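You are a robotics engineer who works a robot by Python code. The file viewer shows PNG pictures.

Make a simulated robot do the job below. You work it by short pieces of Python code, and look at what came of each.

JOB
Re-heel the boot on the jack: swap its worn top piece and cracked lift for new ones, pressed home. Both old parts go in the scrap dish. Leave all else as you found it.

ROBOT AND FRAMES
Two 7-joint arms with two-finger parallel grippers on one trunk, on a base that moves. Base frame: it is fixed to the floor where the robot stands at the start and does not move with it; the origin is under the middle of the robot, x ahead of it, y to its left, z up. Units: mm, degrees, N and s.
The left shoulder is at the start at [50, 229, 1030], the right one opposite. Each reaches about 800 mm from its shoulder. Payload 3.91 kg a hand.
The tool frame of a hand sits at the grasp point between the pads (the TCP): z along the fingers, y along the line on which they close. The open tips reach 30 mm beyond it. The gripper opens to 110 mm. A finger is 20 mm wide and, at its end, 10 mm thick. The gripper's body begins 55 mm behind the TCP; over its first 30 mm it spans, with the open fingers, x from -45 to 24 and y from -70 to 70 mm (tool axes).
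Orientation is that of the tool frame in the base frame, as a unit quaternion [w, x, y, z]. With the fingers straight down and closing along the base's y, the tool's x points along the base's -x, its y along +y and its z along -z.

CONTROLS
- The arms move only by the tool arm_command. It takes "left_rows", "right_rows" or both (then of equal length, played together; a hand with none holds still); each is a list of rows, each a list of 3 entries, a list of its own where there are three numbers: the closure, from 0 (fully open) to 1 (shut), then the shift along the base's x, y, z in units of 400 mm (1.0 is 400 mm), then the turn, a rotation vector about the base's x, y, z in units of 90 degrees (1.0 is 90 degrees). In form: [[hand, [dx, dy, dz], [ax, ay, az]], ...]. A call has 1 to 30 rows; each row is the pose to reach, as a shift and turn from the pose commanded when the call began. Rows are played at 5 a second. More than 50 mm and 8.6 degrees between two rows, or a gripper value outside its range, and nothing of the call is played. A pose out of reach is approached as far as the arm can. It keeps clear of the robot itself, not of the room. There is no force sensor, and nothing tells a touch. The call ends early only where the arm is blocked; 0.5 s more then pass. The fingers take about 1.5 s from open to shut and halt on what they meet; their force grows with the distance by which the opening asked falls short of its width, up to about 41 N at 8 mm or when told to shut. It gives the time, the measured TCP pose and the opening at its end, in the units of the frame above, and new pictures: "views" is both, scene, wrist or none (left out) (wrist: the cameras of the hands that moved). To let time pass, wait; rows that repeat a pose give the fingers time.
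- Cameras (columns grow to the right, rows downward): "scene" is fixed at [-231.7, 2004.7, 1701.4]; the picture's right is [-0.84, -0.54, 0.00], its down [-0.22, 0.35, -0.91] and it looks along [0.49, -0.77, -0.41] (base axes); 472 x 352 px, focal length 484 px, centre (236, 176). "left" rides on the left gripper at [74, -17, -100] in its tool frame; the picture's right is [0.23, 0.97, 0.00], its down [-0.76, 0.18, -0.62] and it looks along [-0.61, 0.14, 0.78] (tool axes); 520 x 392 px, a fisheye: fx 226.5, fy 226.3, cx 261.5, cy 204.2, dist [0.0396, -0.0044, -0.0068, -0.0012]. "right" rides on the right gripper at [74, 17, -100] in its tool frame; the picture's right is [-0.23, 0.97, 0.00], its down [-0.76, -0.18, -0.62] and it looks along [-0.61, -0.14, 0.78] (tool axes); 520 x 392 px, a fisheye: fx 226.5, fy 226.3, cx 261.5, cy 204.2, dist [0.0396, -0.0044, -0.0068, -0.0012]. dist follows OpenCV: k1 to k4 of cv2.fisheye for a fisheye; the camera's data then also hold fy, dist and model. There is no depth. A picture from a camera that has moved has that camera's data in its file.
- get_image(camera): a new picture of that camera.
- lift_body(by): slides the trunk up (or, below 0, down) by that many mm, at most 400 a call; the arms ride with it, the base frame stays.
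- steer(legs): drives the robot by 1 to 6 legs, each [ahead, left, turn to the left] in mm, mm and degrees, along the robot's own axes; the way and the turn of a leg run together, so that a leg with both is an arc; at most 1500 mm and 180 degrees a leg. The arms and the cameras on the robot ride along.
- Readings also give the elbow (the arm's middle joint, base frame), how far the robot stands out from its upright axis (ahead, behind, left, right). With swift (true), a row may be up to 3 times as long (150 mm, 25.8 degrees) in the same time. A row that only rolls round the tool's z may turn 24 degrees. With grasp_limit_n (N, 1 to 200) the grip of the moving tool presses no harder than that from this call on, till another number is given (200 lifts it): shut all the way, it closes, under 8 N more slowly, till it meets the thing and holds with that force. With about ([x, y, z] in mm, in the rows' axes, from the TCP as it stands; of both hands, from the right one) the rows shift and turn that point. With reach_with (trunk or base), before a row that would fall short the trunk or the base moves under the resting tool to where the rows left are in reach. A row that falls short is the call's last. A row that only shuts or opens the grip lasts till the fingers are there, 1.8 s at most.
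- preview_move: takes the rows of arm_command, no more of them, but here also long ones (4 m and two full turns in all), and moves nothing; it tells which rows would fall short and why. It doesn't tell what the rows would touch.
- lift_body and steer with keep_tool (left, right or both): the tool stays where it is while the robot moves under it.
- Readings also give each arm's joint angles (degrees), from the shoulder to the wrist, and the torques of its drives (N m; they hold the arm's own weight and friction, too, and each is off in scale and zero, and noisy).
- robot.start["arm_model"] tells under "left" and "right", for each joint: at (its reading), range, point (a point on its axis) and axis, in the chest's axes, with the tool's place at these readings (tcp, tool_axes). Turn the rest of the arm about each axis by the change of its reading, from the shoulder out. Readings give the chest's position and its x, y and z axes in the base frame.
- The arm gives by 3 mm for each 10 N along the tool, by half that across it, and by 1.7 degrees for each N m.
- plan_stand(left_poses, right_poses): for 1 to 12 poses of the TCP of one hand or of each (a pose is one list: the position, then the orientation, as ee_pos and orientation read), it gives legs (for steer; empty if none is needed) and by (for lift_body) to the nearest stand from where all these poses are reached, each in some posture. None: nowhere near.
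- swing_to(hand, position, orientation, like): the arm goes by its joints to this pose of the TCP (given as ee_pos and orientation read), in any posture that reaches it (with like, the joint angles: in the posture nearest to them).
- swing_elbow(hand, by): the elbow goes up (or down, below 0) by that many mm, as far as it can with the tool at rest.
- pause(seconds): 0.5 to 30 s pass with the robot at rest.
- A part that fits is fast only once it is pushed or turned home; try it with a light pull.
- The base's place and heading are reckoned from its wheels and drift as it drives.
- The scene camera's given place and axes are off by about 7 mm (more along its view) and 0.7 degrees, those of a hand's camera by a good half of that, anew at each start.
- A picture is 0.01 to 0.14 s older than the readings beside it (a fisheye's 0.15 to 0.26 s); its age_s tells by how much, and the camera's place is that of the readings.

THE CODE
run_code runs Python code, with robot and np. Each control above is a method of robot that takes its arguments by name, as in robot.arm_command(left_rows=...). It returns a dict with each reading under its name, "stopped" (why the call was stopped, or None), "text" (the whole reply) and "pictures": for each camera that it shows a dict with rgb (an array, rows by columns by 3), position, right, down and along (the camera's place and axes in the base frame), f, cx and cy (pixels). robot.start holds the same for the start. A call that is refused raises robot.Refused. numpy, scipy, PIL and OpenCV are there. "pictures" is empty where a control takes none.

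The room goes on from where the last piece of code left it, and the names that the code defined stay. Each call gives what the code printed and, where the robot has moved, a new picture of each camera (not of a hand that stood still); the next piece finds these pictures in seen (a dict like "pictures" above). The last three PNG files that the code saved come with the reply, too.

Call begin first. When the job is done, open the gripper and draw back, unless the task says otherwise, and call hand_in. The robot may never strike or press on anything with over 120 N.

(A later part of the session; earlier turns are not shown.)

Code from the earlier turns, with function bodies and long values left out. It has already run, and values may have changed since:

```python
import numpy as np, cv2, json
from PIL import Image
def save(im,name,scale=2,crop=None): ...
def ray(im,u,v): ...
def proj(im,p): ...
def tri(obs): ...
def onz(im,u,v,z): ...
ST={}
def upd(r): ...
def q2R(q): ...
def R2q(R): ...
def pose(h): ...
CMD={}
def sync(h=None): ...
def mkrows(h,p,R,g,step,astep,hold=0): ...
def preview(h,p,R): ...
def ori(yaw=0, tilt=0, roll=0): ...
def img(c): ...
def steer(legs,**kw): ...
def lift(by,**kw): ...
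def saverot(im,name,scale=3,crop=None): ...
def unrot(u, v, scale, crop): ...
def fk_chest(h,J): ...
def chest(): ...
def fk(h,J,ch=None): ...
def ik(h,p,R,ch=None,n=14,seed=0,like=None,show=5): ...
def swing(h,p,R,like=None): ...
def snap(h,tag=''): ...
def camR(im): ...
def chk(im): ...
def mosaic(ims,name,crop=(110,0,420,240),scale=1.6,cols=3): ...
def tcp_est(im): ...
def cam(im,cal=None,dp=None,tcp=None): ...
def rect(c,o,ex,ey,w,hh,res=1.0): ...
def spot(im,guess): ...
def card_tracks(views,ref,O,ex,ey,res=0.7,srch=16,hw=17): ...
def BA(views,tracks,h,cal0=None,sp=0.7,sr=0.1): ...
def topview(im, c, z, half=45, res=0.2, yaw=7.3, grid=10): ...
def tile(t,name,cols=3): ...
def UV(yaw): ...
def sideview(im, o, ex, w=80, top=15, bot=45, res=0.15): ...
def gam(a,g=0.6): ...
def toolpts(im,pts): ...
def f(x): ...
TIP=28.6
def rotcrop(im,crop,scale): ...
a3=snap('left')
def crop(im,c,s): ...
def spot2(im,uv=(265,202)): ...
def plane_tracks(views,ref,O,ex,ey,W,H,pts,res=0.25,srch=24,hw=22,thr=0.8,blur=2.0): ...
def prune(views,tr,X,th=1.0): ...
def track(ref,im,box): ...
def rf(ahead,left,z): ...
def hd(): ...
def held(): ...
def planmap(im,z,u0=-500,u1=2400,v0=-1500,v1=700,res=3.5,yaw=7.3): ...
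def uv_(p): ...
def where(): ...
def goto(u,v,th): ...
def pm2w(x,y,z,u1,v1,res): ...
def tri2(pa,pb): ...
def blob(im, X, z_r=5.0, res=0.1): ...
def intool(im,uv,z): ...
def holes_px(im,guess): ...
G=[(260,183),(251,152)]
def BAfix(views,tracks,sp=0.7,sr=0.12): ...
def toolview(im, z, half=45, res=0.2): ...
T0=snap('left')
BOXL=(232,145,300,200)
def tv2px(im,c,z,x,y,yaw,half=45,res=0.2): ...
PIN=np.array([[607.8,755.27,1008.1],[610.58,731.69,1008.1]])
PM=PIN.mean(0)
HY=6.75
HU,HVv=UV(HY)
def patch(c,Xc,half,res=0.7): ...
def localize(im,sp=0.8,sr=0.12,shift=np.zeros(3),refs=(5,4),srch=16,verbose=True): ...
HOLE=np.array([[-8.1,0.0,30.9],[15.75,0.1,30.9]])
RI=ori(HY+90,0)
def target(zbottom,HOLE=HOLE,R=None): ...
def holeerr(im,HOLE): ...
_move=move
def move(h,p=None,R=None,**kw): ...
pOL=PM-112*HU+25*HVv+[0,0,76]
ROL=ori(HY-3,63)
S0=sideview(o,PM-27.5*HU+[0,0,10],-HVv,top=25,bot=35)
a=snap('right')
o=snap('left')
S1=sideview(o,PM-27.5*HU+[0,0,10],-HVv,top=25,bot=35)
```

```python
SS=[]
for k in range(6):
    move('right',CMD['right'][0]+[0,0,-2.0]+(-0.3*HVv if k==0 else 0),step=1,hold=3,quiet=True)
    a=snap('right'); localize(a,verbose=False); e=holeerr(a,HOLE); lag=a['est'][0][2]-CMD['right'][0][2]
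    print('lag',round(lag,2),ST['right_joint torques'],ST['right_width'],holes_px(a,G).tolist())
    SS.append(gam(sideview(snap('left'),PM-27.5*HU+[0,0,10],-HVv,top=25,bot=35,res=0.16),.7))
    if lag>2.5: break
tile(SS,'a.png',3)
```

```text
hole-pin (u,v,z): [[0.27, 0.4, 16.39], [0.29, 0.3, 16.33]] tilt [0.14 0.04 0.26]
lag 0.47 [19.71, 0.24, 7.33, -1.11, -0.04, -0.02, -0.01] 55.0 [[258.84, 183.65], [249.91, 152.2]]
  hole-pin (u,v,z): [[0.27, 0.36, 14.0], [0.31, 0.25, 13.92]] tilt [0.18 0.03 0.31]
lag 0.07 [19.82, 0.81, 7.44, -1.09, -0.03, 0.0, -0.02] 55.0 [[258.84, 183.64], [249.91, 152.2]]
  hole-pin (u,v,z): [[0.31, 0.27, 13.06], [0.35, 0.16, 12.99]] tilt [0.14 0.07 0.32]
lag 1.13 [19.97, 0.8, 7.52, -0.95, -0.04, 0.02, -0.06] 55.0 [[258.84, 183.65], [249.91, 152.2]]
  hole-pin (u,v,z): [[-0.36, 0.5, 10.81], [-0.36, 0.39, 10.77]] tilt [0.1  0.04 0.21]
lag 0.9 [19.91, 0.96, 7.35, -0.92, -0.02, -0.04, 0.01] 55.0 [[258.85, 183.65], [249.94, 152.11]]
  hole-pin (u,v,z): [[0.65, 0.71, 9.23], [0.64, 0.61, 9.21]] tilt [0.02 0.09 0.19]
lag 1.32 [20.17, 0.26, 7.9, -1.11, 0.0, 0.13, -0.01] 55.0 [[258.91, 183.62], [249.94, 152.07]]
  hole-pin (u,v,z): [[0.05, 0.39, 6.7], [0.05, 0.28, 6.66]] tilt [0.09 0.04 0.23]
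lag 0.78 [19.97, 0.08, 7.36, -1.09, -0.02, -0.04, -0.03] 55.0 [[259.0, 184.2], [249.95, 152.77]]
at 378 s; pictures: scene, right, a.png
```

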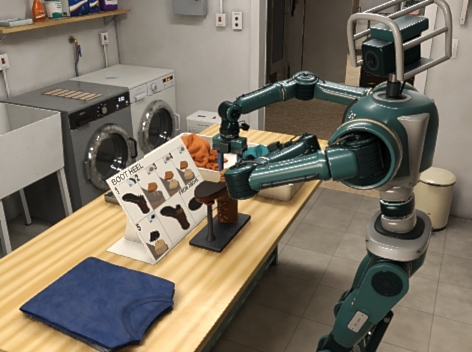

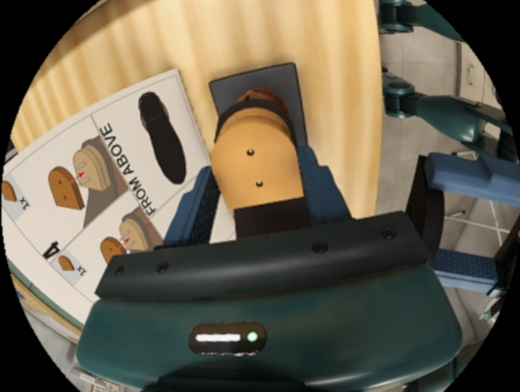

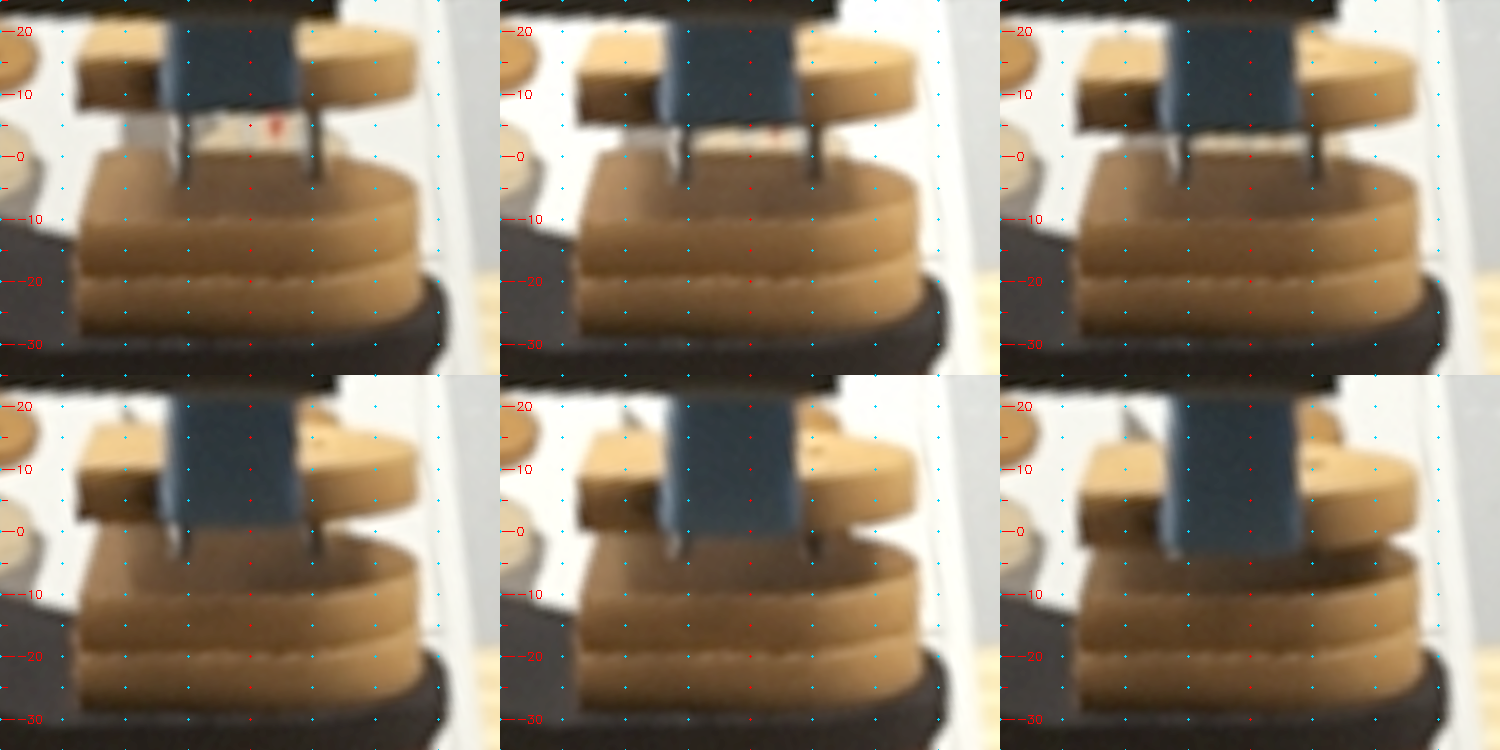

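```python
SS=[]
for k in range(6):
    move('right',CMD['right'][0]+[0,0,-1.8],step=1,hold=3,quiet=True)
    a=snap('right'); localize(a,verbose=False); e=holeerr(a,HOLE); lag=a['est'][0][2]-CMD['right'][0][2]
    print('lag',round(lag,2),ST['right_joint torques'],ST['right_width'])
    SS.append(gam(sideview(snap('left'),PM-27.5*HU+[0,0,10],-HVv,top=25,bot=35,res=0.16),.7))
    if lag>4.0: break
tile(SS,'a.png',3)
```

```text
hole-pin (u,v,z): [[0.0, 0.56, 4.13], [0.01, 0.45, 4.09]] tilt [0.09 0.04 0.23]
lag 0.01 [20.15, 0.83, 7.15, -1.01, -0.02, 0.0, 0.01] 55.0
  hole-pin (u,v,z): [[0.09, 0.6, 2.05], [0.09, 0.5, 2.02]] tilt [0.07 0.04 0.21]
lag -0.26 [20.15, 0.29, 7.27, -0.92, -0.02, -0.01, -0.04] 55.0
  hole-pin (u,v,z): [[0.06, 0.68, 1.0], [0.06, 0.57, 0.97]] tilt [0.05 0.06 0.2 ]
lag 0.49 [19.82, 0.33, 7.67, -0.91, -0.02, 0.0, -0.04] 55.0
  hole-pin (u,v,z): [[0.54, 0.53, -0.17], [0.55, 0.42, -0.19]] tilt [ 0.05 -0.01  0.24]
lag 1.13 [19.53, 0.95, 7.15, -0.69, -0.02, 0.05, -0.01] 55.0
  hole-pin (u,v,z): [[0.57, 0.5, -0.2], [0.57, 0.4, -0.22]] tilt [ 0.05 -0.05  0.23]
lag 2.9 [17.52, 0.57, 6.11, -0.59, -0.03, 0.07, -0.02] 55.0
  hole-pin (u,v,z): [[0.62, 0.46, -0.13], [0.64, 0.35, -0.15]] tilt [ 0.05 -0.07  0.24]
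lag 4.76 [15.36, 0.24, 4.78, -0.35, -0.02, 0.23, -0.01] 55.0
at 384 s; pictures: scene, right, a.png
```

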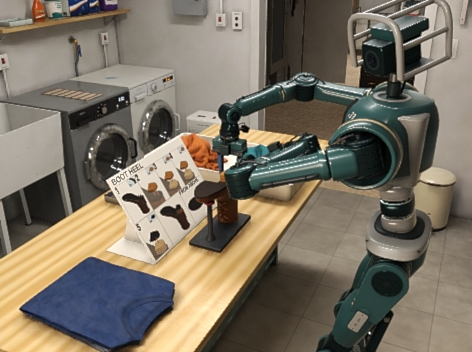

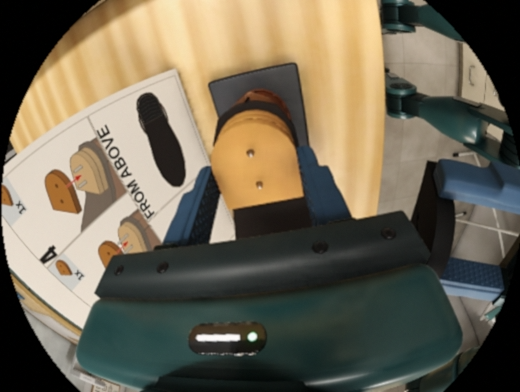

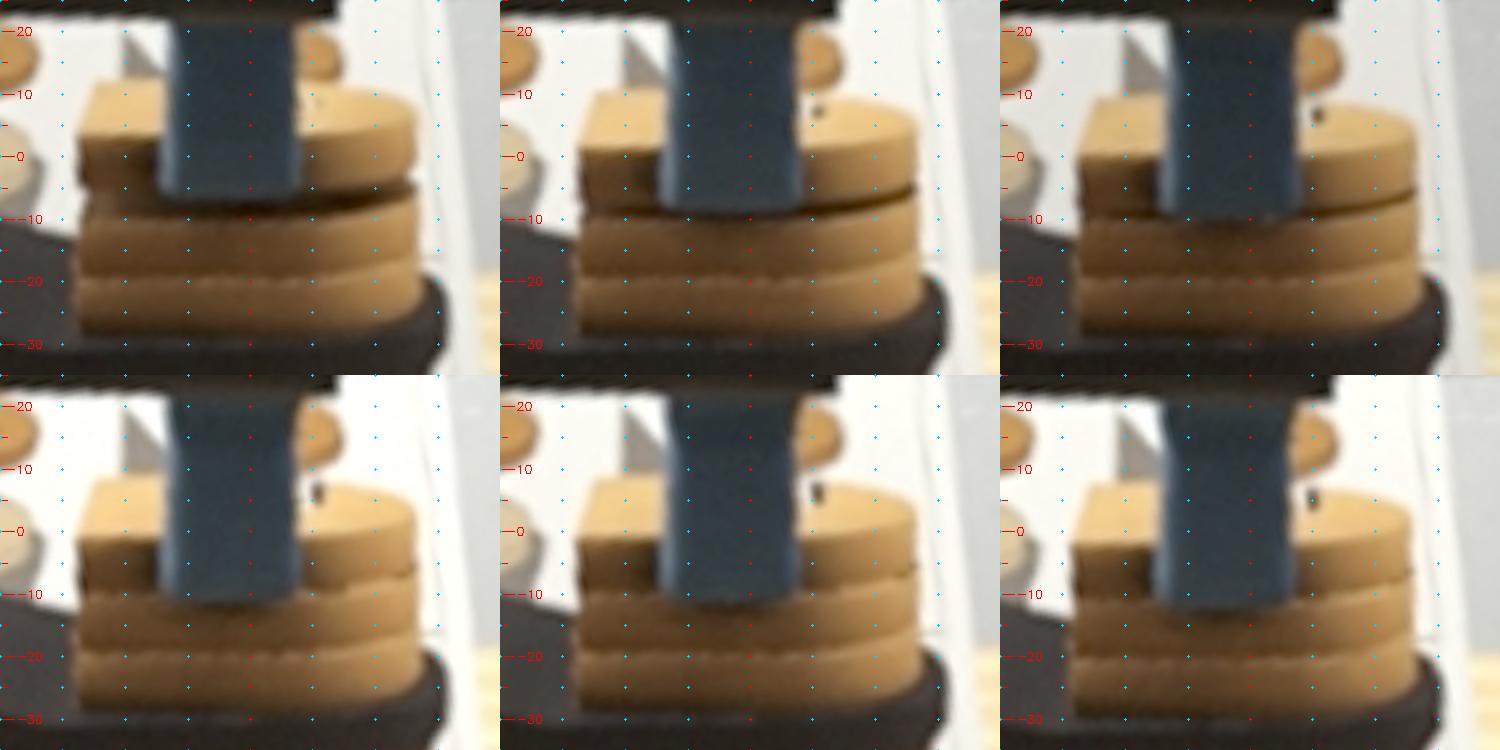

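```python
def stepz(h,dz,HOLE_,step=1,hold=3):
    move(h,CMD[h][0]+[0,0,dz],step=step,hold=hold,quiet=True)
    a=snap(h); localize(a,verbose=False,refs=REFS); p,R=a['est']; z=(p+R.apply(HOLE_.mean(0)))[2]-PM[2]
    print('cmd',round(CMD[h][0][2],1),'bottom z',round(z,2),'lag',round(p[2]-CMD[h][0][2],2),ST[h+'_joint torques'],ST[h+'_width']); return a
REFS=(5,4); BOX2=(225,125,285,145)
B0=snap('right')
for dz in (-2,-2):
    a=stepz('right',dz,HOLE); print(track(B0,a,(236,145,275,192)))
for dz in (4,3.5,1.5,1,1):
    a=stepz('right',dz,HOLE); print(track(B0,a,(236,145,275,192)))
```

```text
cmd 1032.1 bottom z -0.28 lag 6.62 [13.23, 0.11, 3.64, -0.08, 0.01, 0.35, 0.01] 55.0
(0.0, 0.0, 1.0)
cmd 1030.1 bottom z -0.28 lag 8.62 [12.54, -0.36, 3.16, -0.38, -0.09, 0.4, -0.02] 55.0
(0.0, 0.0, 1.0)
cmd 1034.1 bottom z -0.28 lag 4.62 [14.43, -0.15, 4.13, -0.48, -0.05, 0.33, -0.04] 55.0
(0.0, 0.0, 1.0)
cmd 1037.6 bottom z -0.11 lag 1.3 [19.53, 0.04, 7.52, -0.91, -0.02, 0.06, 0.01] 55.0
(-0.25, 0.25, 0.97)
cmd 1039.1 bottom z 0.97 lag 0.87 [20.0, 1.09, 7.5, -0.96, -0.06, -0.01, -0.01] 55.0
(-0.25, -0.25, 0.96)
cmd 1040.1 bottom z 1.89 lag 0.79 [20.12, 0.45, 7.34, -1.3, -0.05, -0.04, 0.02] 55.0
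(0.0, -0.25, 0.94)
cmd 1041.1 bottom z 3.02 lag 0.92 [19.96, 0.85, 7.59, -0.86, -0.09, -0.02, 0.02] 55.0
(0.0, -0.25, 0.88)
at 392 s; pictures: scene, right
```

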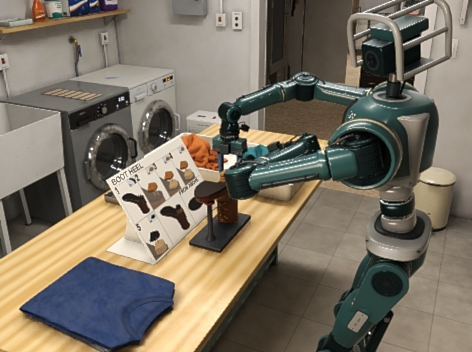

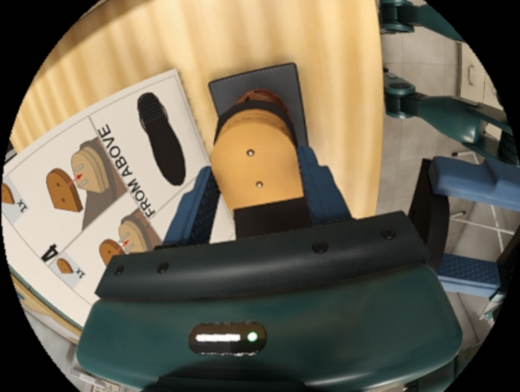

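```python
a=stepz('right',-4,HOLE); a=stepz('right',-4,HOLE,step=2)
for dz in (-3,-3,-3,-3,-3):
    a=stepz('right',dz,HOLE,step=1.5); t=track(B0,a,(236,145,275,192)); print(t)
    if abs(t[1])>1 or ST.get('stopped'): break
o=snap('left'); tile([gam(sideview(o,PM-27.5*HU+[0,0,10],-HVv,top=25,bot=35,res=0.12),.7)],'a.png',1)
```

```text
cmd 1037.1 bottom z -0.3 lag 1.6 [18.35, 0.07, 6.64, -0.73, 0.0, -0.08, -0.02] 55.0
cmd 1033.1 bottom z -0.34 lag 5.57 [14.35, 0.07, 4.13, -0.22, -0.01, 0.26, 0.02] 55.0
cmd 1030.1 bottom z -0.33 lag 8.58 [10.98, -0.25, 2.29, 0.17, 0.0, 0.39, 0.01] 55.0
(0.0, 0.25, 0.99)
cmd 1027.1 bottom z -0.41 lag 11.49 [9.32, -0.41, 1.64, 0.01, -0.21, 1.04, -0.02] 55.0
(0.0, 0.25, 0.99)
cmd 1024.1 bottom z -0.98 lag 13.94 [5.23, -0.83, -0.8, 1.13, -0.07, 0.69, -0.04] 55.0
(0.0, 0.25, 0.99)
cmd 1021.1 bottom z -1.48 lag 16.44 [2.33, -1.37, -2.53, 1.74, 0.2, 0.4, 0.01] 55.0
(-0.25, 0.75, 0.98)
cmd 1018.1 bottom z -1.65 lag 19.27 [-0.55, -1.73, -4.29, 2.43, 0.16, 0.52, -0.01] 55.0
(-0.25, 1.0, 0.98)
at 401 s; pictures: scene, right, a.png
```

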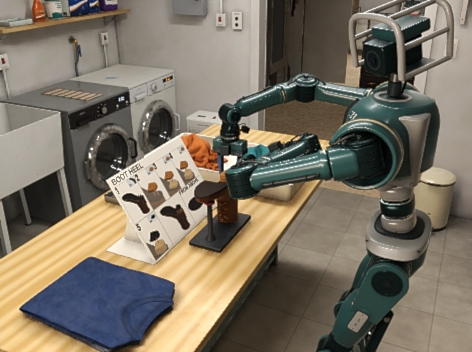

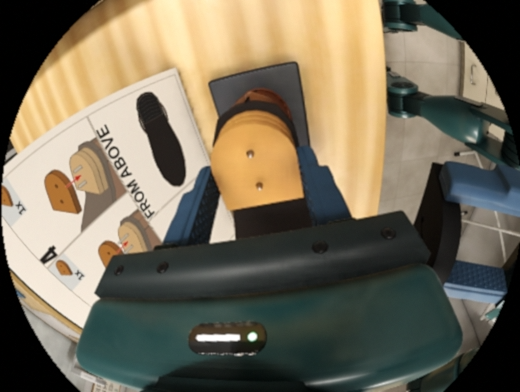

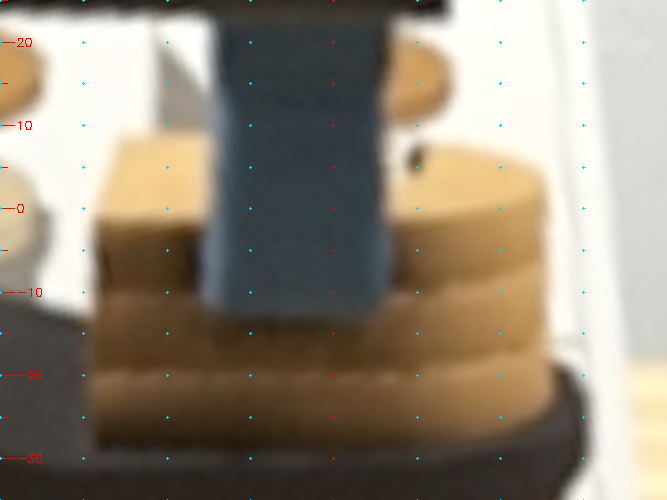

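```python
a=stepz('right',1037.3-CMD['right'][0][2],HOLE,step=3)
move('right',g=1-64/110,hold=4)
a=stepz('right',2.0,HOLE)
move('right',g=1,hold=6,grasp_limit_n=20)
B1=stepz('right',0,HOLE)
SS=[gam(sideview(snap('left'),PM-27.5*HU+[0,0,10],-HVv,top=25,bot=35,res=0.16),.7)]
for dz in (1.0,1.0):
    a=stepz('right',dz,HOLE); print(track(B1,a,(236,145,275,192)))
    SS.append(gam(sideview(snap('left'),PM-27.5*HU+[0,0,10],-HVv,top=25,bot=35,res=0.16),.7))
tile(SS,'a.png',3)
```

```text
cmd 1037.3 bottom z -1.33 lag 0.38 [19.81, 0.0, 7.44, -1.0, -0.07, 0.04, 0.0] 55.0
right at [ 609.1  748.  1036.8] err [ 0.9  0.6 -0.5] rot err [-0.1  0.1 -0. ] w 64.2 J [98.1, 3.5, -106.8, 64.6, 104.6, -79.0, -32.4] t 404.0
cmd 1039.3 bottom z 1.31 lag 1.02 [20.09, 0.25, 7.31, -1.12, -0.04, 0.03, 0.04] 64.2
right at [ 609.4  746.6 1038.9] err [ 1.2 -0.8 -0.4] rot err [-0.   0.2 -0. ] w 55.3 J [98.3, 3.7, -106.6, 64.6, 104.7, -79.3, -32.5] t 407.3
cmd 1039.3 bottom z 1.25 lag 0.95 [19.92, 0.68, 7.45, -1.29, -0.1, 0.04, -0.05] 55.3
cmd 1040.3 bottom z 2.3 lag 1.0 [19.83, 1.07, 7.33, -1.45, -0.08, 0.01, -0.02] 55.3
(0.0, -0.25, 0.97)
cmd 1041.3 bottom z 2.97 lag 0.67 [20.23, -0.57, 8.29, -1.11, 0.17, 0.26, -0.04] 55.3
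(0.0, -0.5, 0.94)
at 410 s; pictures: scene, right, a.png
```

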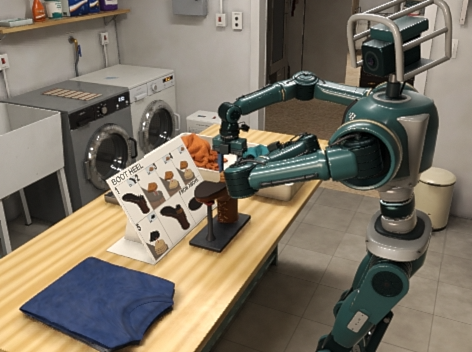

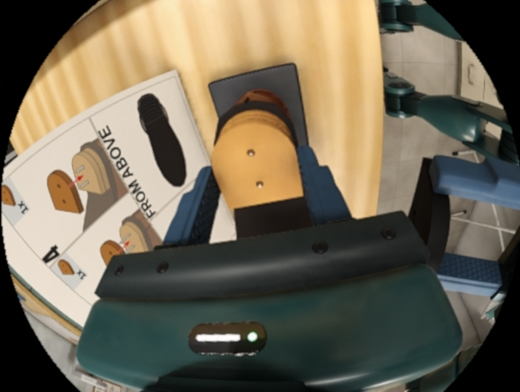

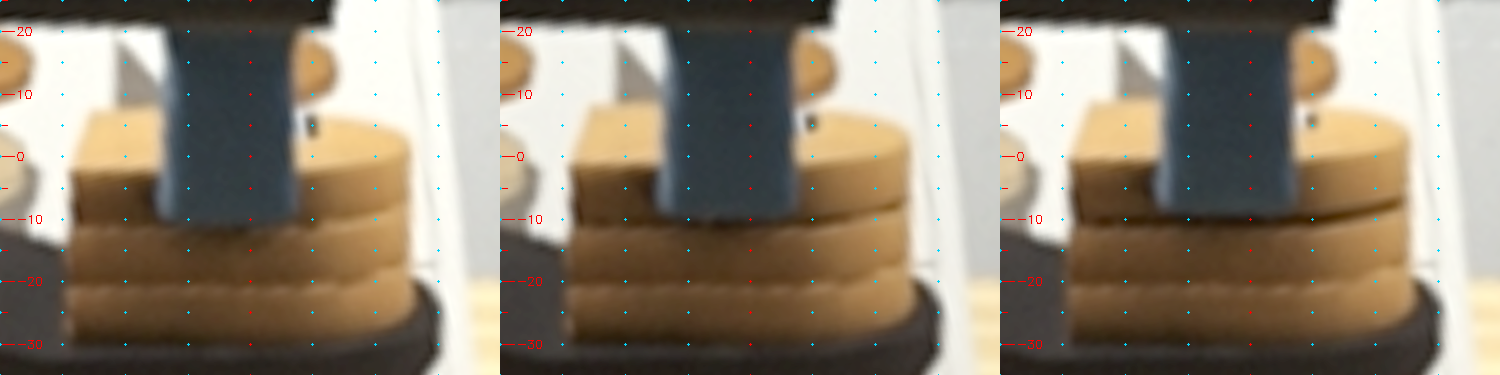

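```python
a=stepz('right',-3,HOLE); a=stepz('right',-2,HOLE)
move('right',g=1-66/110,hold=4)
move('right',CMD['right'][0]+[0,0,22],step=6,hold=1)
pp=np.array([PM[0],PM[1],1017.3+TIP])+0.5*HVv
move('right',pp+[0,0,10],RI,g=1-24/110,step=4,hold=6)
TIPH=np.array([[0,0,TIP],[0,0,TIP]])
a=stepz('right',-8,TIPH,step=3)
for dz in (-4,-6,-6,-5,-4):
    a=stepz('right',dz,TIPH,step=2)
    if ST.get('stopped'): break
o=snap('left'); tile([gam(sideview(o,PM-27.5*HU+[0,0,10],-HVv,top=25,bot=35,res=0.12),.7)],'a.png',1)
```

```text
cmd 1038.3 bottom z 1.23 lag 1.94 [18.37, 0.21, 6.46, -0.96, 0.04, 0.04, 0.04] 55.3
cmd 1036.3 bottom z 1.24 lag 3.94 [16.2, -0.08, 5.29, -0.35, 0.04, 0.11, 0.01] 55.3
right at [ 608.3  747.3 1036.7] err [ 0.1 -0.1  0.4] rot err [-0.1  0.1 -0.1] w 66.0 J [98.0, 3.7, -106.7, 64.8, 104.3, -79.0, -32.2] t 413.8
right at [ 608.1  748.  1057.7] err [-0.1  0.6 -0.6] rot err [-0.1  0.1 -0.1] w 66.0 J [99.7, 3.7, -105.1, 64.6, 105.1, -81.3, -32.4] t 415.0
right at [ 609.7  743.8 1055.4] err [ 0.6 -0.2 -0.5] rot err [-0.1  0.1 -0.1] w 25.8 J [99.5, 4.3, -105.2, 65.1, 104.8, -81.1, -32.5] t 416.8
cmd 1047.9 bottom z 11.36 lag 0.16 [20.26, 0.47, 7.33, -1.27, -0.05, -0.06, 0.01] 24.0
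cmd 1043.9 bottom z 10.33 lag 3.13 [17.68, 0.24, 6.07, -0.86, -0.04, 0.05, -0.01] 24.0
cmd 1037.9 bottom z 10.13 lag 8.93 [9.96, -0.7, 1.47, 0.73, 0.24, 0.01, 0.03] 24.0
cmd 1031.9 bottom z 10.11 lag 14.91 [4.85, -0.52, -1.76, 0.95, -0.01, 0.16, -0.01] 24.0
cmd 1026.9 bottom z 9.9 lag 19.7 [-0.31, -1.75, -4.15, 2.03, 0.2, 0.68, 0.02] 24.0
cmd 1022.9 bottom z 9.89 lag 23.69 [-4.15, -2.64, -6.09, 2.04, 0.0, 1.35, 0.0] 24.0
at 424 s; pictures: scene, right, left, a.png
```

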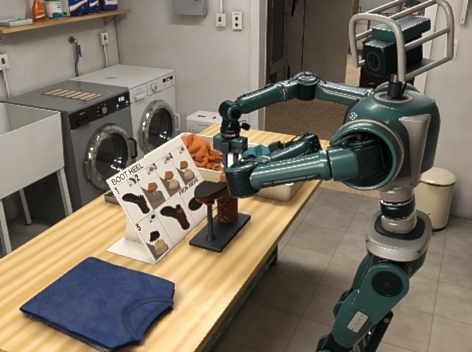

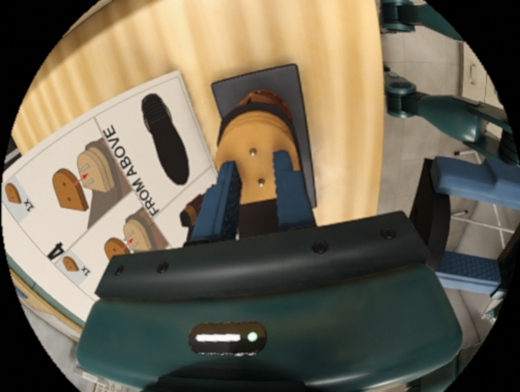

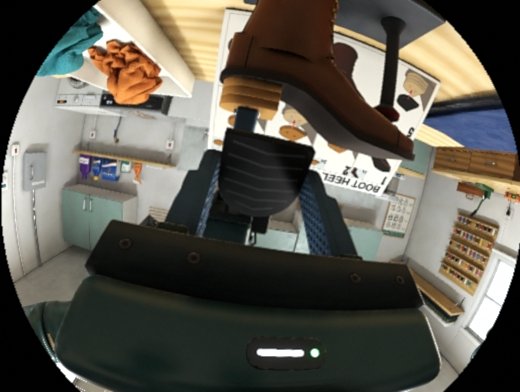

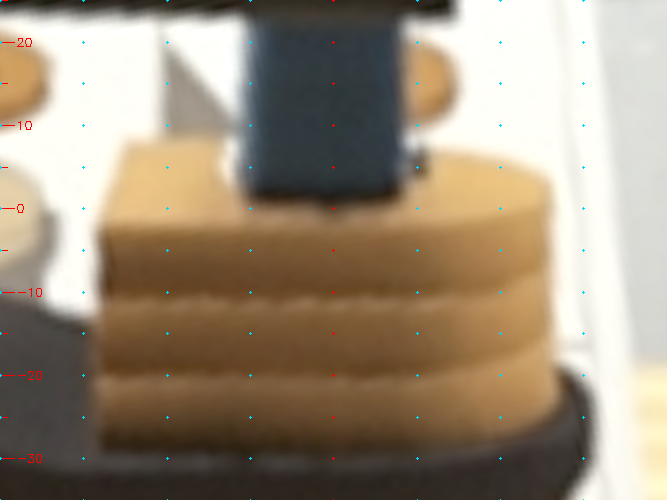

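```python
move('right',np.r_[CMD['right'][0][:2],1047],step=4,hold=1)
move('right',np.r_[CMD['right'][0][:2],1100],step=15,g=0)
move('right',PM-40*HU-170*HVv+[0,0,150],ori(60,15),step=30)
move('left',pOL+[10,50,60],ori(HY-10,45),step=20,astep=5)
LV_=[]
for off,R in [((15,10,110),ori(0,25)),((15,-20,120),ori(-40,12)),((0,-5,110),ori(-83,30)),((0,-40,175),ori(-83,0)),((0,-48,110),ori(-83,0))]:
    move('left',PM+off[0]*HU+off[1]*HVv+[0,0,off[2]],R,step=25,astep=6,hold=3); LV_.append(snap('left'))
for im in LV_: localize(im,refs=(5,4,0,2))
tile([gam(topview(x,PM,1017.4,yaw=HY),.9) for x in LV_]+[gam(toolview(LV_[-1],20.8))],'a.png')
```

```text
right at [ 607.9  744.6 1046.4] err [-1.2  0.6 -0.6] rot err [0.1 0.1 0.1] w 24.0 J [98.1, 4.6, -104.5, 65.6, 103.2, -80.9, -32.0] t 425.9
right at [ 608.7  744.2 1099.3] err [-0.4  0.2 -0.7] rot err [ 0.1 -0.1  0.2] w 110.0 J [103.1, 4.7, -102.2, 64.7, 106.4, -85.7, -32.9] t 427.3
right at [ 591.3  568.9 1157.5] err [ 1.9 -1.1 -0.6] rot err [ 0.  -0.1 -0.2] w 110.0 J [113.1, 44.0, -102.4, 99.0, 106.8, -76.3, -0.7] t 429.2
left at [ 502.9  802.4 1142.4] err [-2.1 -2.7 -1.7] rot err [ 0.1 -0.3 -0.2] w 55.2 J [82.3, 35.2, -73.5, 132.8, 47.8, -97.8, 79.2] t 430.5
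left at [ 620.7  752.9 1117.6] err [-2.2 -2.3 -0.5] rot err [-0.2 -0.1 -0.2] w 55.2 J [83.9, 15.9, -72.6, 89.5, 60.9, -94.3, 61.9] t 432.5
left at [ 625.8  723.5 1128. ] err [-0.6 -1.9 -0.1] rot err [ 0.1 -0.4  0. ] w 55.2 J [87.0, 9.2, -70.8, 72.3, 77.7, -95.2, 14.9] t 434.5
left at [ 608.3  736.5 1117.5] err [-1.5 -2.  -0.6] rot err [ 0.1 -0.3 -0. ] w 55.2 J [77.1, 19.2, -62.0, 79.3, 89.1, -85.1, -32.8] t 436.8
left at [ 613.2  703.1 1182.5] err [-0.7 -0.7 -0.6] rot err [-0.3  0.1 -0.2] w 55.2 J [96.2, -2.2, -72.1, 54.7, 84.9, -107.8, -31.8] t 438.8
left at [ 613.   693.6 1117.5] err [-1.8 -2.2 -0.6] rot err [-0.3  0.1 -0.2] w 55.2 J [90.7, -1.3, -76.5, 58.0, 83.5, -101.6, -30.1] t 440.1
  loc n 14 dp [ 0.41  1.1  -0.06  0.04 -0.03 -0.04] sd [0.44 0.44 0.39 0.08 0.1  0.09] med 0.06
  loc n 28 dp [-0.1   1.01 -1.42 -0.06  0.09  0.04] sd [0.42 0.38 0.31 0.07 0.1  0.08] med 0.05
  loc n 22 dp [-0.16 -0.23 -0.51 -0.06  0.13 -0.  ] sd [0.39 0.38 0.3  0.06 0.1  0.08] med 0.05
  loc n 35 dp [-0.1   1.57 -1.24  0.05 -0.04  0.07] sd [0.41 0.41 0.28 0.06 0.08 0.06] med 0.04
  loc n 30 dp [ 0.6   1.54 -1.41  0.03 -0.03  0.08] sd [0.38 0.34 0.27 0.06 0.09 0.07] med 0.04
at 440 s; pictures: scene, right, left, a.png
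```

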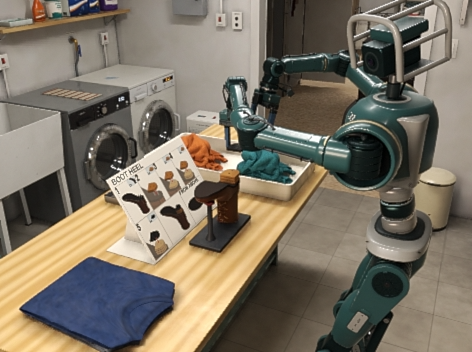

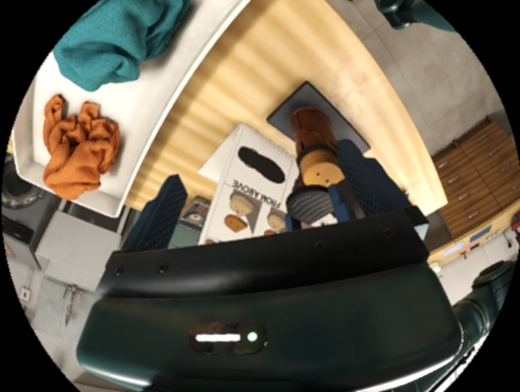

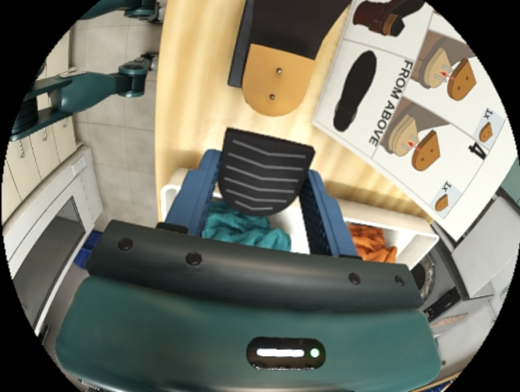

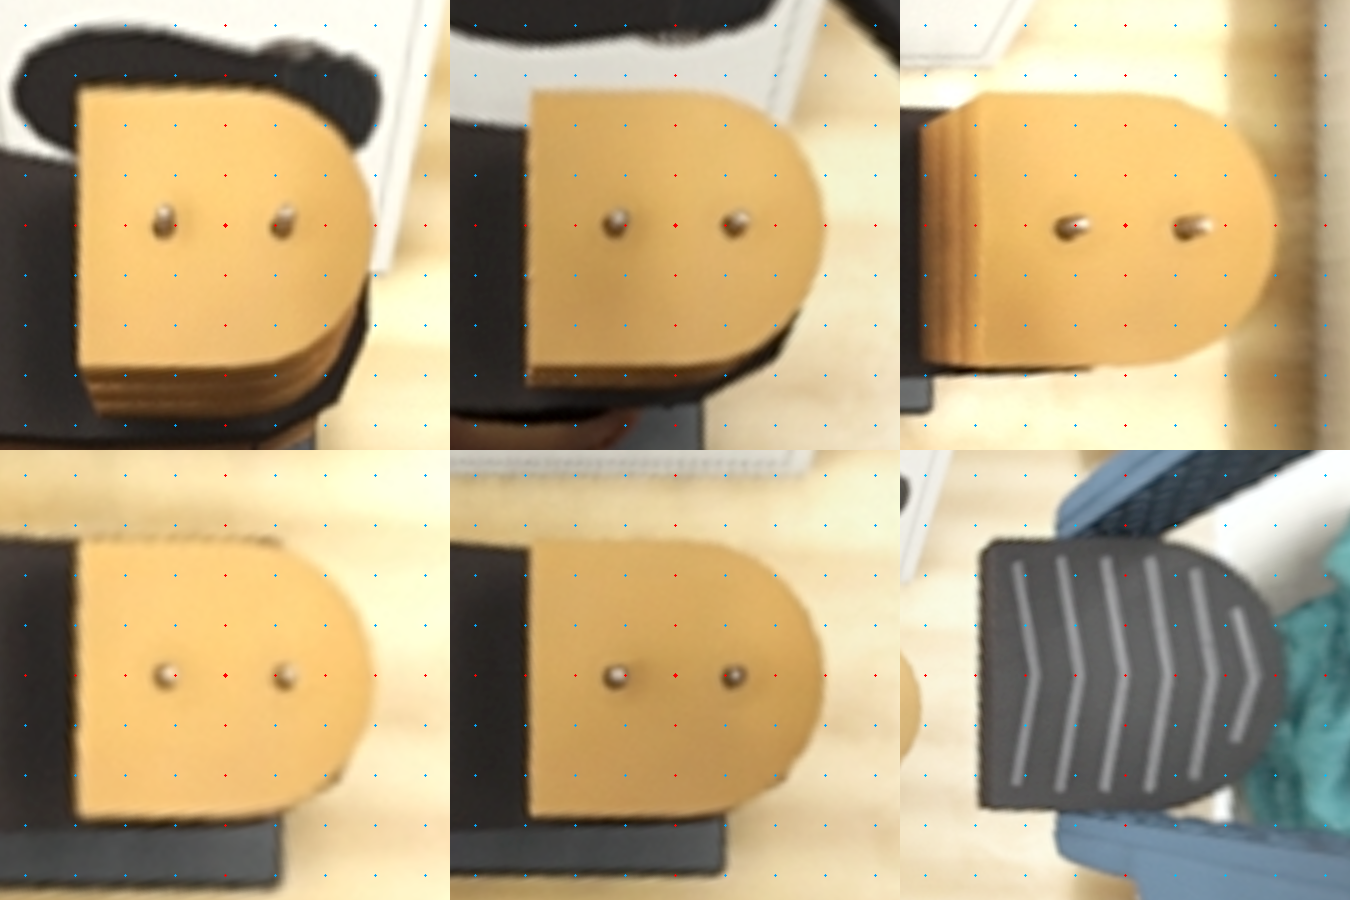

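```python
REFS=(5,4,0,2)
p,R=localize(a3,sp=8,sr=0.4,shift=np.array([7.2,3.8,0]),refs=REFS)
print('pins in tool (old top seated), top face:',R.inv().apply(PIN+[0,0,18.6]-p).round(2))
RI=ori(HY-90,0)
HOLET=np.array([[-3.0+11.9,0.2,30.4],[-3.0-11.9,0.2,30.4]])
off=np.array([1.2,0.6,1.5])
move('left',target(1040,HOLET)+off,RI,step=15,hold=2)
pOR=PM-112*HU-25*HVv+[0,0,70]; ROR=ori(HY+3,66)
ik('right',pOR,ROR,like=[86,21,-103,132,18,-105,107])
move('right',pOR+[0,-90,60],ori(HY+20,45),step=25,astep=6)
move('right',pOR,ROR,step=15,astep=5,hold=2)
move('left',target(1027.5,HOLET)+off,RI,step=4,hold=3)
a=snap('left'); localize(a,refs=REFS); e=holeerr(a,HOLET)
o=snap('right'); localize(o,refs=(1,0,2))
tile([gam(sideview(o,PM-27.5*HU+[0,0,18.6],-HVv,top=25,bot=35,res=0.12),.7),gam(toolview(a,21.1,half=40,res=0.16),.6)],'a.png',1) if False else None
Image.fromarray(gam(sideview(o,PM-27.5*HU+[0,0,18.6],-HVv,top=25,bot=35,res=0.1),.7)).save('a.png')
Image.fromarray(gam(toolview(a,21.1,res=0.12),.6)).save('b.png')
```

```text
loc n 30 dp [ 1.48 -1.37 -0.58 -0.08  0.07 -0.38] sd [0.34 0.41 0.38 0.08 0.14 0.09] med 0.08
pins in tool (old top seated), top face: [[  8.9   -0.43  21.85]
 [-14.84  -0.51  21.85]]
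left at [ 608.8  745.2 1072.2] err [-1.  -1.8  0.3] rot err [0.  0.  0.1] w 55.2 J [85.1, 8.4, -77.6, 68.5, 81.2, -99.1, -30.3] t 441.6
  J [  85.   18. -105.  131.   14. -105.  108.] err 0.0 margin 10.0 elbow [ 464.  412. 1210.]
right at [ 503.   615.  1138.8] err [ 2.1 -0.5  0.7] rot err [-0.  -0.2 -0.3] w 110.0 J [112.7, 49.1, -105.4, 140.0, 55.9, -67.1, 80.7] t 443.7
right at [ 499.   704.1 1078. ] err [-1.9 -1.4 -0.1] rot err [ 0.1 -0.  -0.1] w 110.0 J [93.6, 14.7, -113.5, 130.4, 18.6, -101.8, 117.7] t 445.9
left at [ 610.2  745.4 1057.4] err [ 0.4 -1.6 -2. ] rot err [-0.   0.2 -0.1] w 55.2 J [83.2, 8.5, -78.5, 68.6, 79.9, -97.3, -30.4] t 447.3
  loc n 31 dp [-0.52  0.27  0.21  0.   -0.01  0.03] sd [0.24 0.29 0.25 0.06 0.08 0.07] med 0.07
  hole-pin (u,v,z): [[-0.36, -1.4, 19.91], [-0.36, -1.46, 19.93]] tilt [-0.07  0.17 -0.02]
  loc n 5 dp [ 1.64  0.71  0.01 -0.1  -0.03  0.07] sd [0.69 0.58 0.53 0.08 0.1  0.1 ] med 0.06
at 447 s; pictures: scene, right, left, a.png, b.png
```

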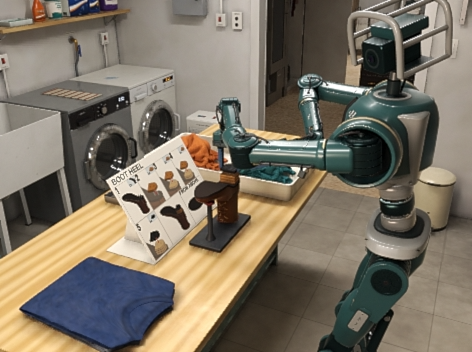

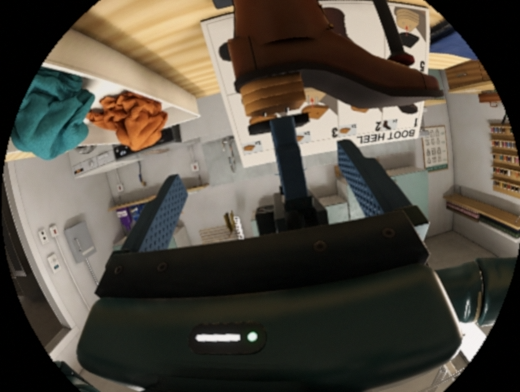

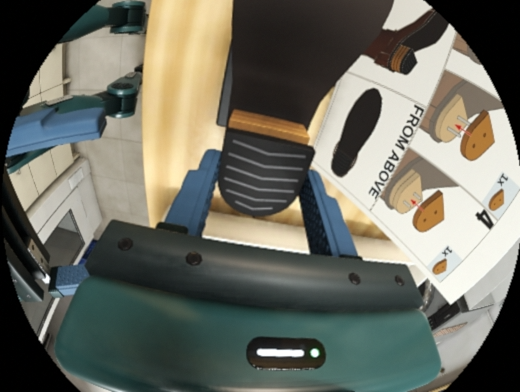

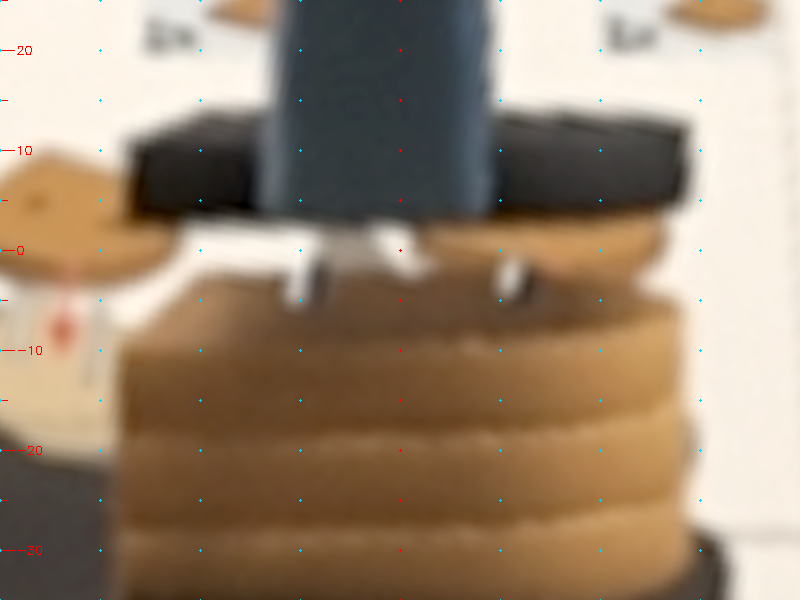

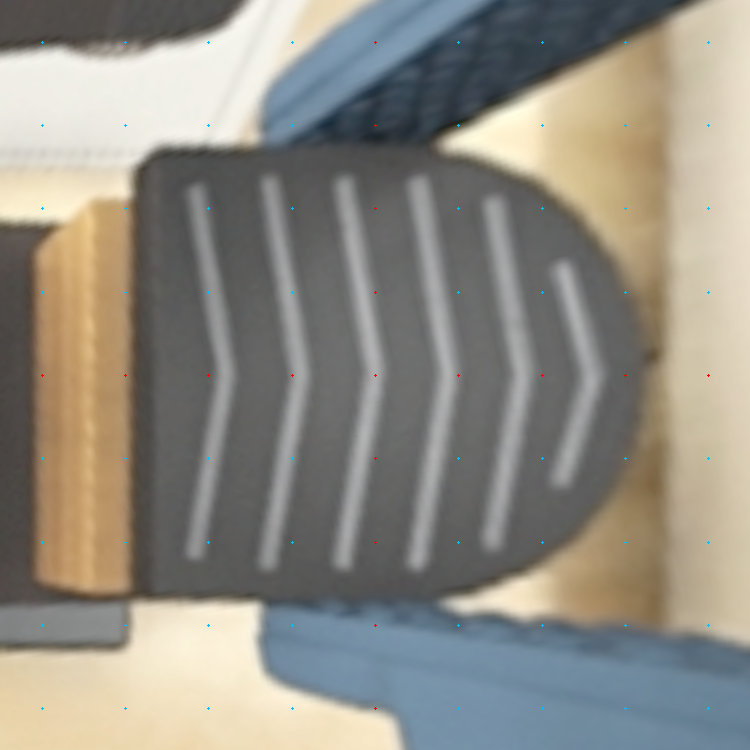

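```python
move('left',CMD['left'][0]+1.2*HVv+0.3*HU+[0,0,-1.5],step=1,hold=4)
a=snap('left'); localize(a,refs=REFS); e=holeerr(a,HOLET); print(ST['left_joint torques'])
OE=o['est']
def sv(res=0.16):
    o=snap('right'); o['est']=OE; return gam(sideview(o,PM-27.5*HU+[0,0,18.6],-HVv,top=25,bot=35,res=res),.7)
Image.fromarray(sv(0.1)).save('a.png')
```

```text
left at [ 607.3  746.1 1058.8] err [-2.7 -2.2  0.9] rot err [-0.   0.2 -0.1] w 55.2 J [83.0, 8.8, -78.5, 68.9, 79.9, -97.2, -30.3] t 448.6
  loc n 31 dp [ 0.52  0.5  -1.21 -0.09  0.03  0.04] sd [0.24 0.3  0.26 0.06 0.09 0.07] med 0.08
  hole-pin (u,v,z): [[-0.77, -0.17, 18.75], [-0.77, -0.23, 18.78]] tilt [-0.09  0.17 -0.03]
[11.08, -0.23, 5.32, 1.26, 0.04, 0.08, 0.06]
at 449 s; pictures: scene, a.png
```

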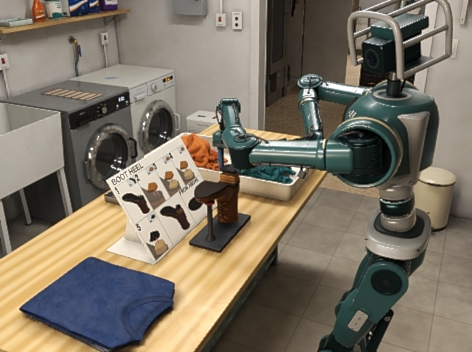

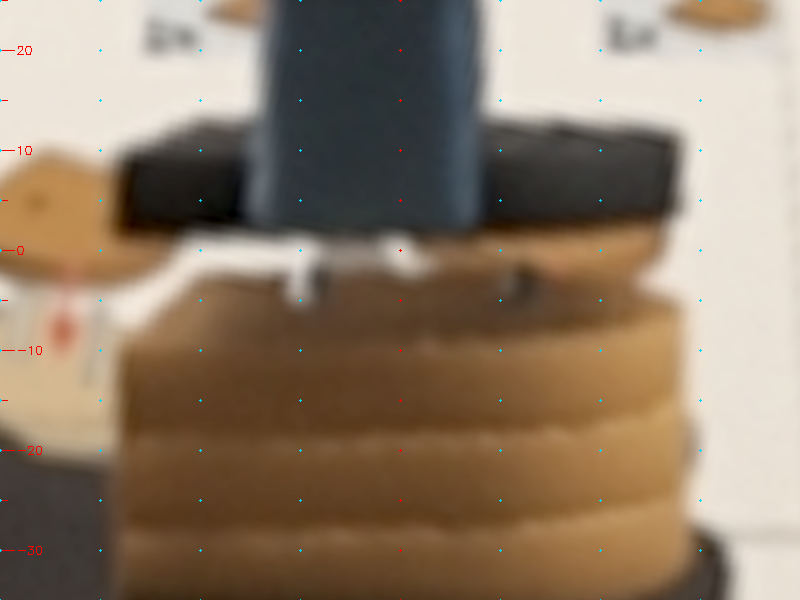

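```python
move('left',CMD['left'][0]+0.9*HU+[0,0,-1.0],step=1,hold=4)
a=snap('left'); localize(a,refs=REFS); e=holeerr(a,HOLET); print(ST['left_joint torques'])
SS=[]; C0=a
for k in range(9):
    corr=np.zeros(3)
    if k<2: corr=-0.6*np.r_[e[:2],0]*(np.linalg.norm(e[:2])>0.4)
    move('left',CMD['left'][0]+corr+[0,0,-1.5],step=1,hold=3,quiet=True)
    a=snap('left'); localize(a,verbose=False,refs=REFS); e=holeerr(a,HOLET); lag=a['est'][0][2]-CMD['left'][0][2]
    print('lag',round(lag,2),ST['left_joint torques'],ST['left_width'],track(C0,a,BOXL))
    SS.append(sv())
    if lag>1.5: break
tile(SS,'a.png',3)
```

```text
left at [ 609.7  745.  1056.4] err [-1.2 -3.4 -0.5] rot err [-0.   0.2 -0.1] w 55.2 J [83.0, 8.6, -78.5, 68.4, 79.8, -97.1, -30.6] t 449.9
  loc n 31 dp [-0.36  0.44 -0.81 -0.05  0.03  0.02] sd [0.24 0.29 0.26 0.06 0.09 0.07] med 0.1
  hole-pin (u,v,z): [[0.6, -0.61, 17.32], [0.59, -0.66, 17.35]] tilt [-0.07  0.14 -0.06]
[11.01, 0.08, 5.31, 1.23, 0.04, 0.09, 0.05]
  hole-pin (u,v,z): [[0.06, 1.17, 16.22], [0.05, 1.11, 16.26]] tilt [-0.1   0.15 -0.04]
lag -0.66 [11.13, -0.49, 5.31, 1.2, 0.03, 0.08, 0.05] 55.2 (0.0, 0.0, 1.0)
  hole-pin (u,v,z): [[-0.1, -0.07, 14.59], [-0.11, -0.13, 14.64]] tilt [-0.13  0.17 -0.06]
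lag -0.79 [10.83, -0.18, 5.14, 1.49, -0.02, 0.18, 0.04] 55.2 (0.0, 0.0, 1.0)
  hole-pin (u,v,z): [[-0.04, -0.26, 12.83], [-0.06, -0.32, 12.88]] tilt [-0.14  0.18 -0.08]
lag -1.05 [11.02, -0.39, 5.27, 1.2, 0.04, 0.09, 0.03] 55.2 (0.0, 0.0, 1.0)
  hole-pin (u,v,z): [[0.05, -0.41, 11.72], [0.03, -0.47, 11.76]] tilt [-0.12  0.2  -0.07]
lag -0.66 [10.97, -0.36, 5.38, 0.85, -0.14, 0.04, 0.05] 55.2 (0.0, 0.0, 1.0)
  hole-pin (u,v,z): [[0.55, -0.48, 9.62], [0.56, -0.54, 9.63]] tilt [-0.07  0.21 -0.  ]
lag -1.28 [11.01, -0.17, 5.36, 1.29, 0.02, 0.1, 0.05] 55.2 (0.0, 0.0, 1.0)
  hole-pin (u,v,z): [[0.36, -0.25, 8.66], [0.34, -0.31, 8.7]] tilt [-0.09  0.12 -0.06]
lag -0.72 [10.71, -0.25, 5.09, 1.22, 0.02, 0.09, 0.05] 55.2 (0.0, 0.0, 1.0)
  hole-pin (u,v,z): [[0.09, -0.95, 9.3], [0.08, -1.01, 9.35]] tilt [-0.13  0.08 -0.04]
lag 1.42 [9.21, 0.74, 3.46, 0.05, -0.21, -0.26, 0.05] 55.2 (0.0, 0.0, 1.0)
  hole-pin (u,v,z): [[0.08, -0.99, 9.31], [0.08, -1.05, 9.36]] tilt [-0.13  0.07 -0.03]
lag 2.93 [8.59, 0.68, 3.11, 0.17, -0.2, -0.12, 0.03] 55.2 (0.0, 0.0, 1.0)
at 459 s; pictures: scene, left, a.png
```

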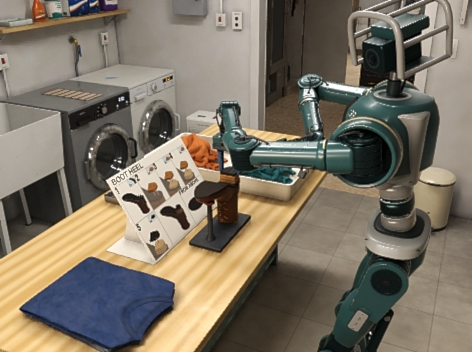

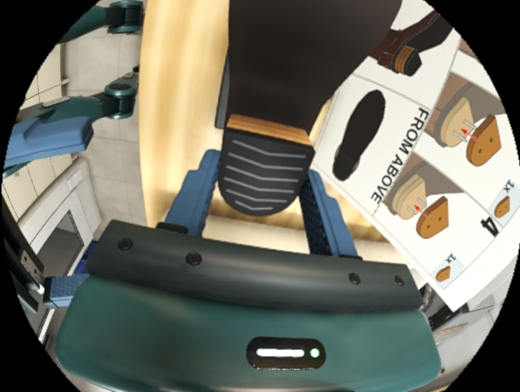

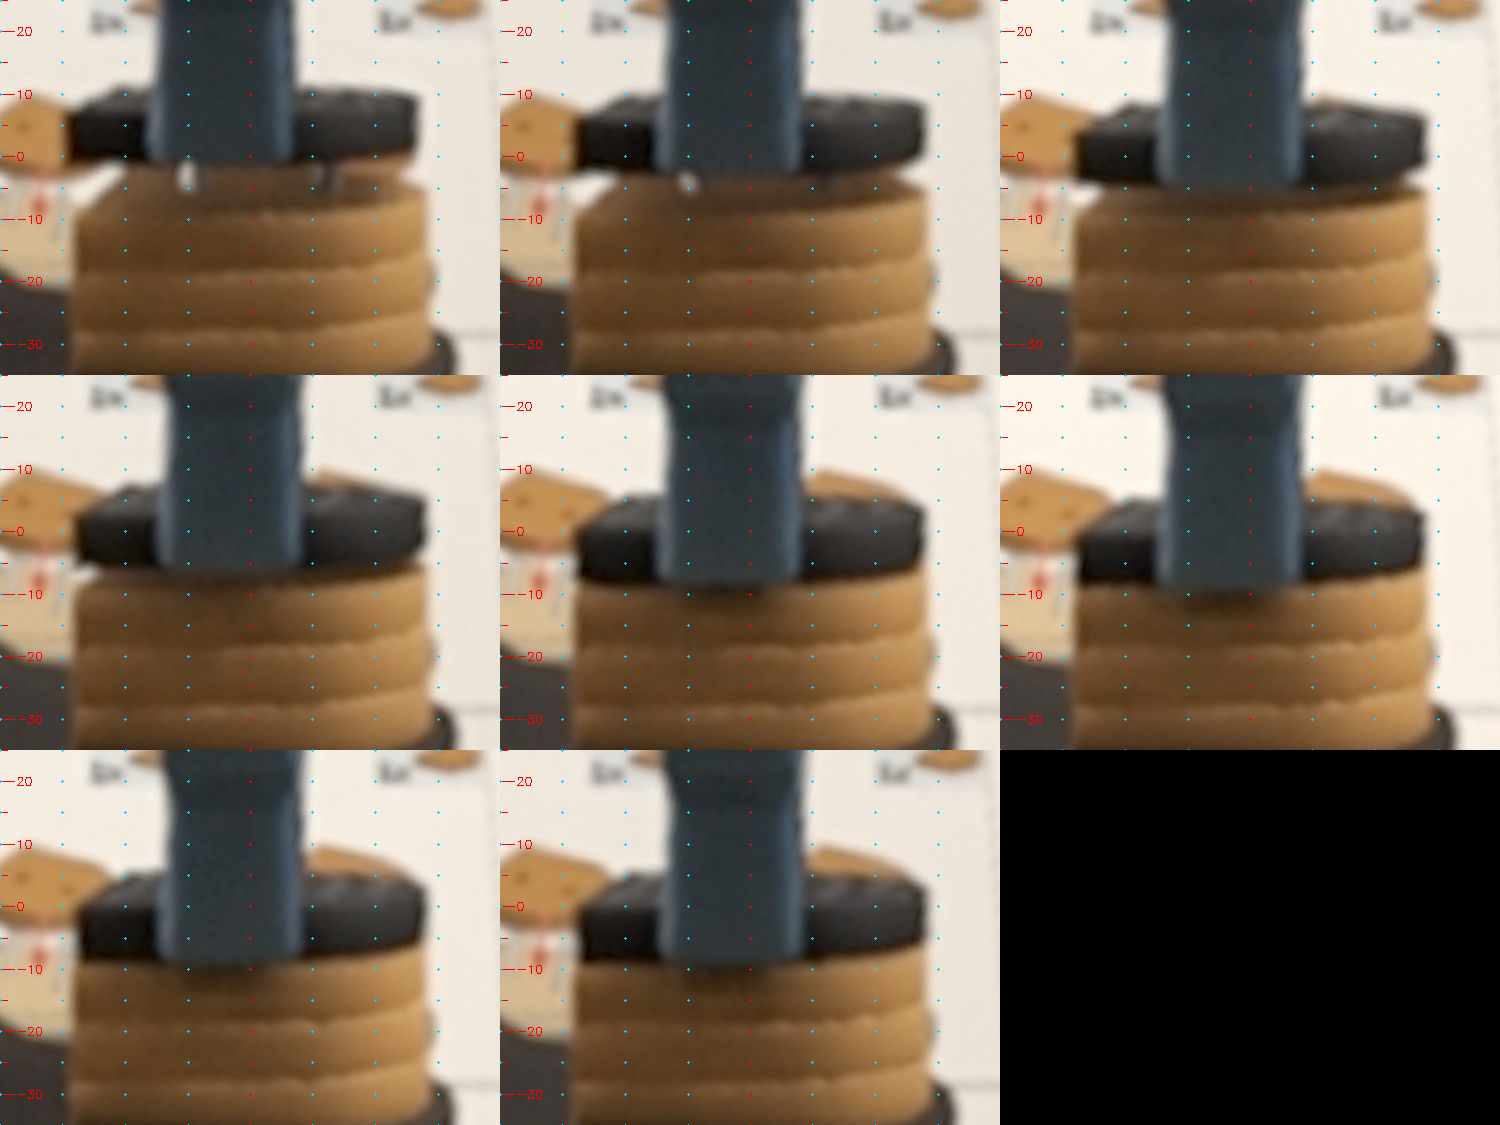

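```python
SS=[]
for dz in (-3,-3,-3):
    a=stepz('left',dz,HOLET,step=1.5); holeerr(a,HOLET); print(track(C0,a,BOXL)); SS.append(sv())
tile(SS,'a.png',3)
```

```text
cmd 1041.9 bottom z 9.35 lag 5.94 [6.79, -0.2, 2.05, 0.76, 0.14, 0.38, 0.04] 55.2
  hole-pin (u,v,z): [[0.1, -1.06, 9.33], [0.11, -1.12, 9.36]] tilt [-0.09  0.05 -0.01]
(0.0, 0.0, 1.0)
cmd 1038.9 bottom z 9.34 lag 8.93 [5.95, -0.07, 1.23, -0.02, -0.17, 0.55, 0.04] 55.2
  hole-pin (u,v,z): [[0.11, -0.98, 9.31], [0.1, -1.03, 9.36]] tilt [-0.13  0.06 -0.04]
(0.0, 0.0, 1.0)
cmd 1035.9 bottom z 9.03 lag 11.62 [3.46, -0.46, -0.41, 0.23, 0.18, 0.61, 0.04] 55.2
  hole-pin (u,v,z): [[-0.03, -0.79, 9.0], [-0.04, -0.85, 9.06]] tilt [-0.13 -0.27 -0.05]
(-0.25, 0.0, 1.0)
at 462 s; pictures: scene, a.png
```

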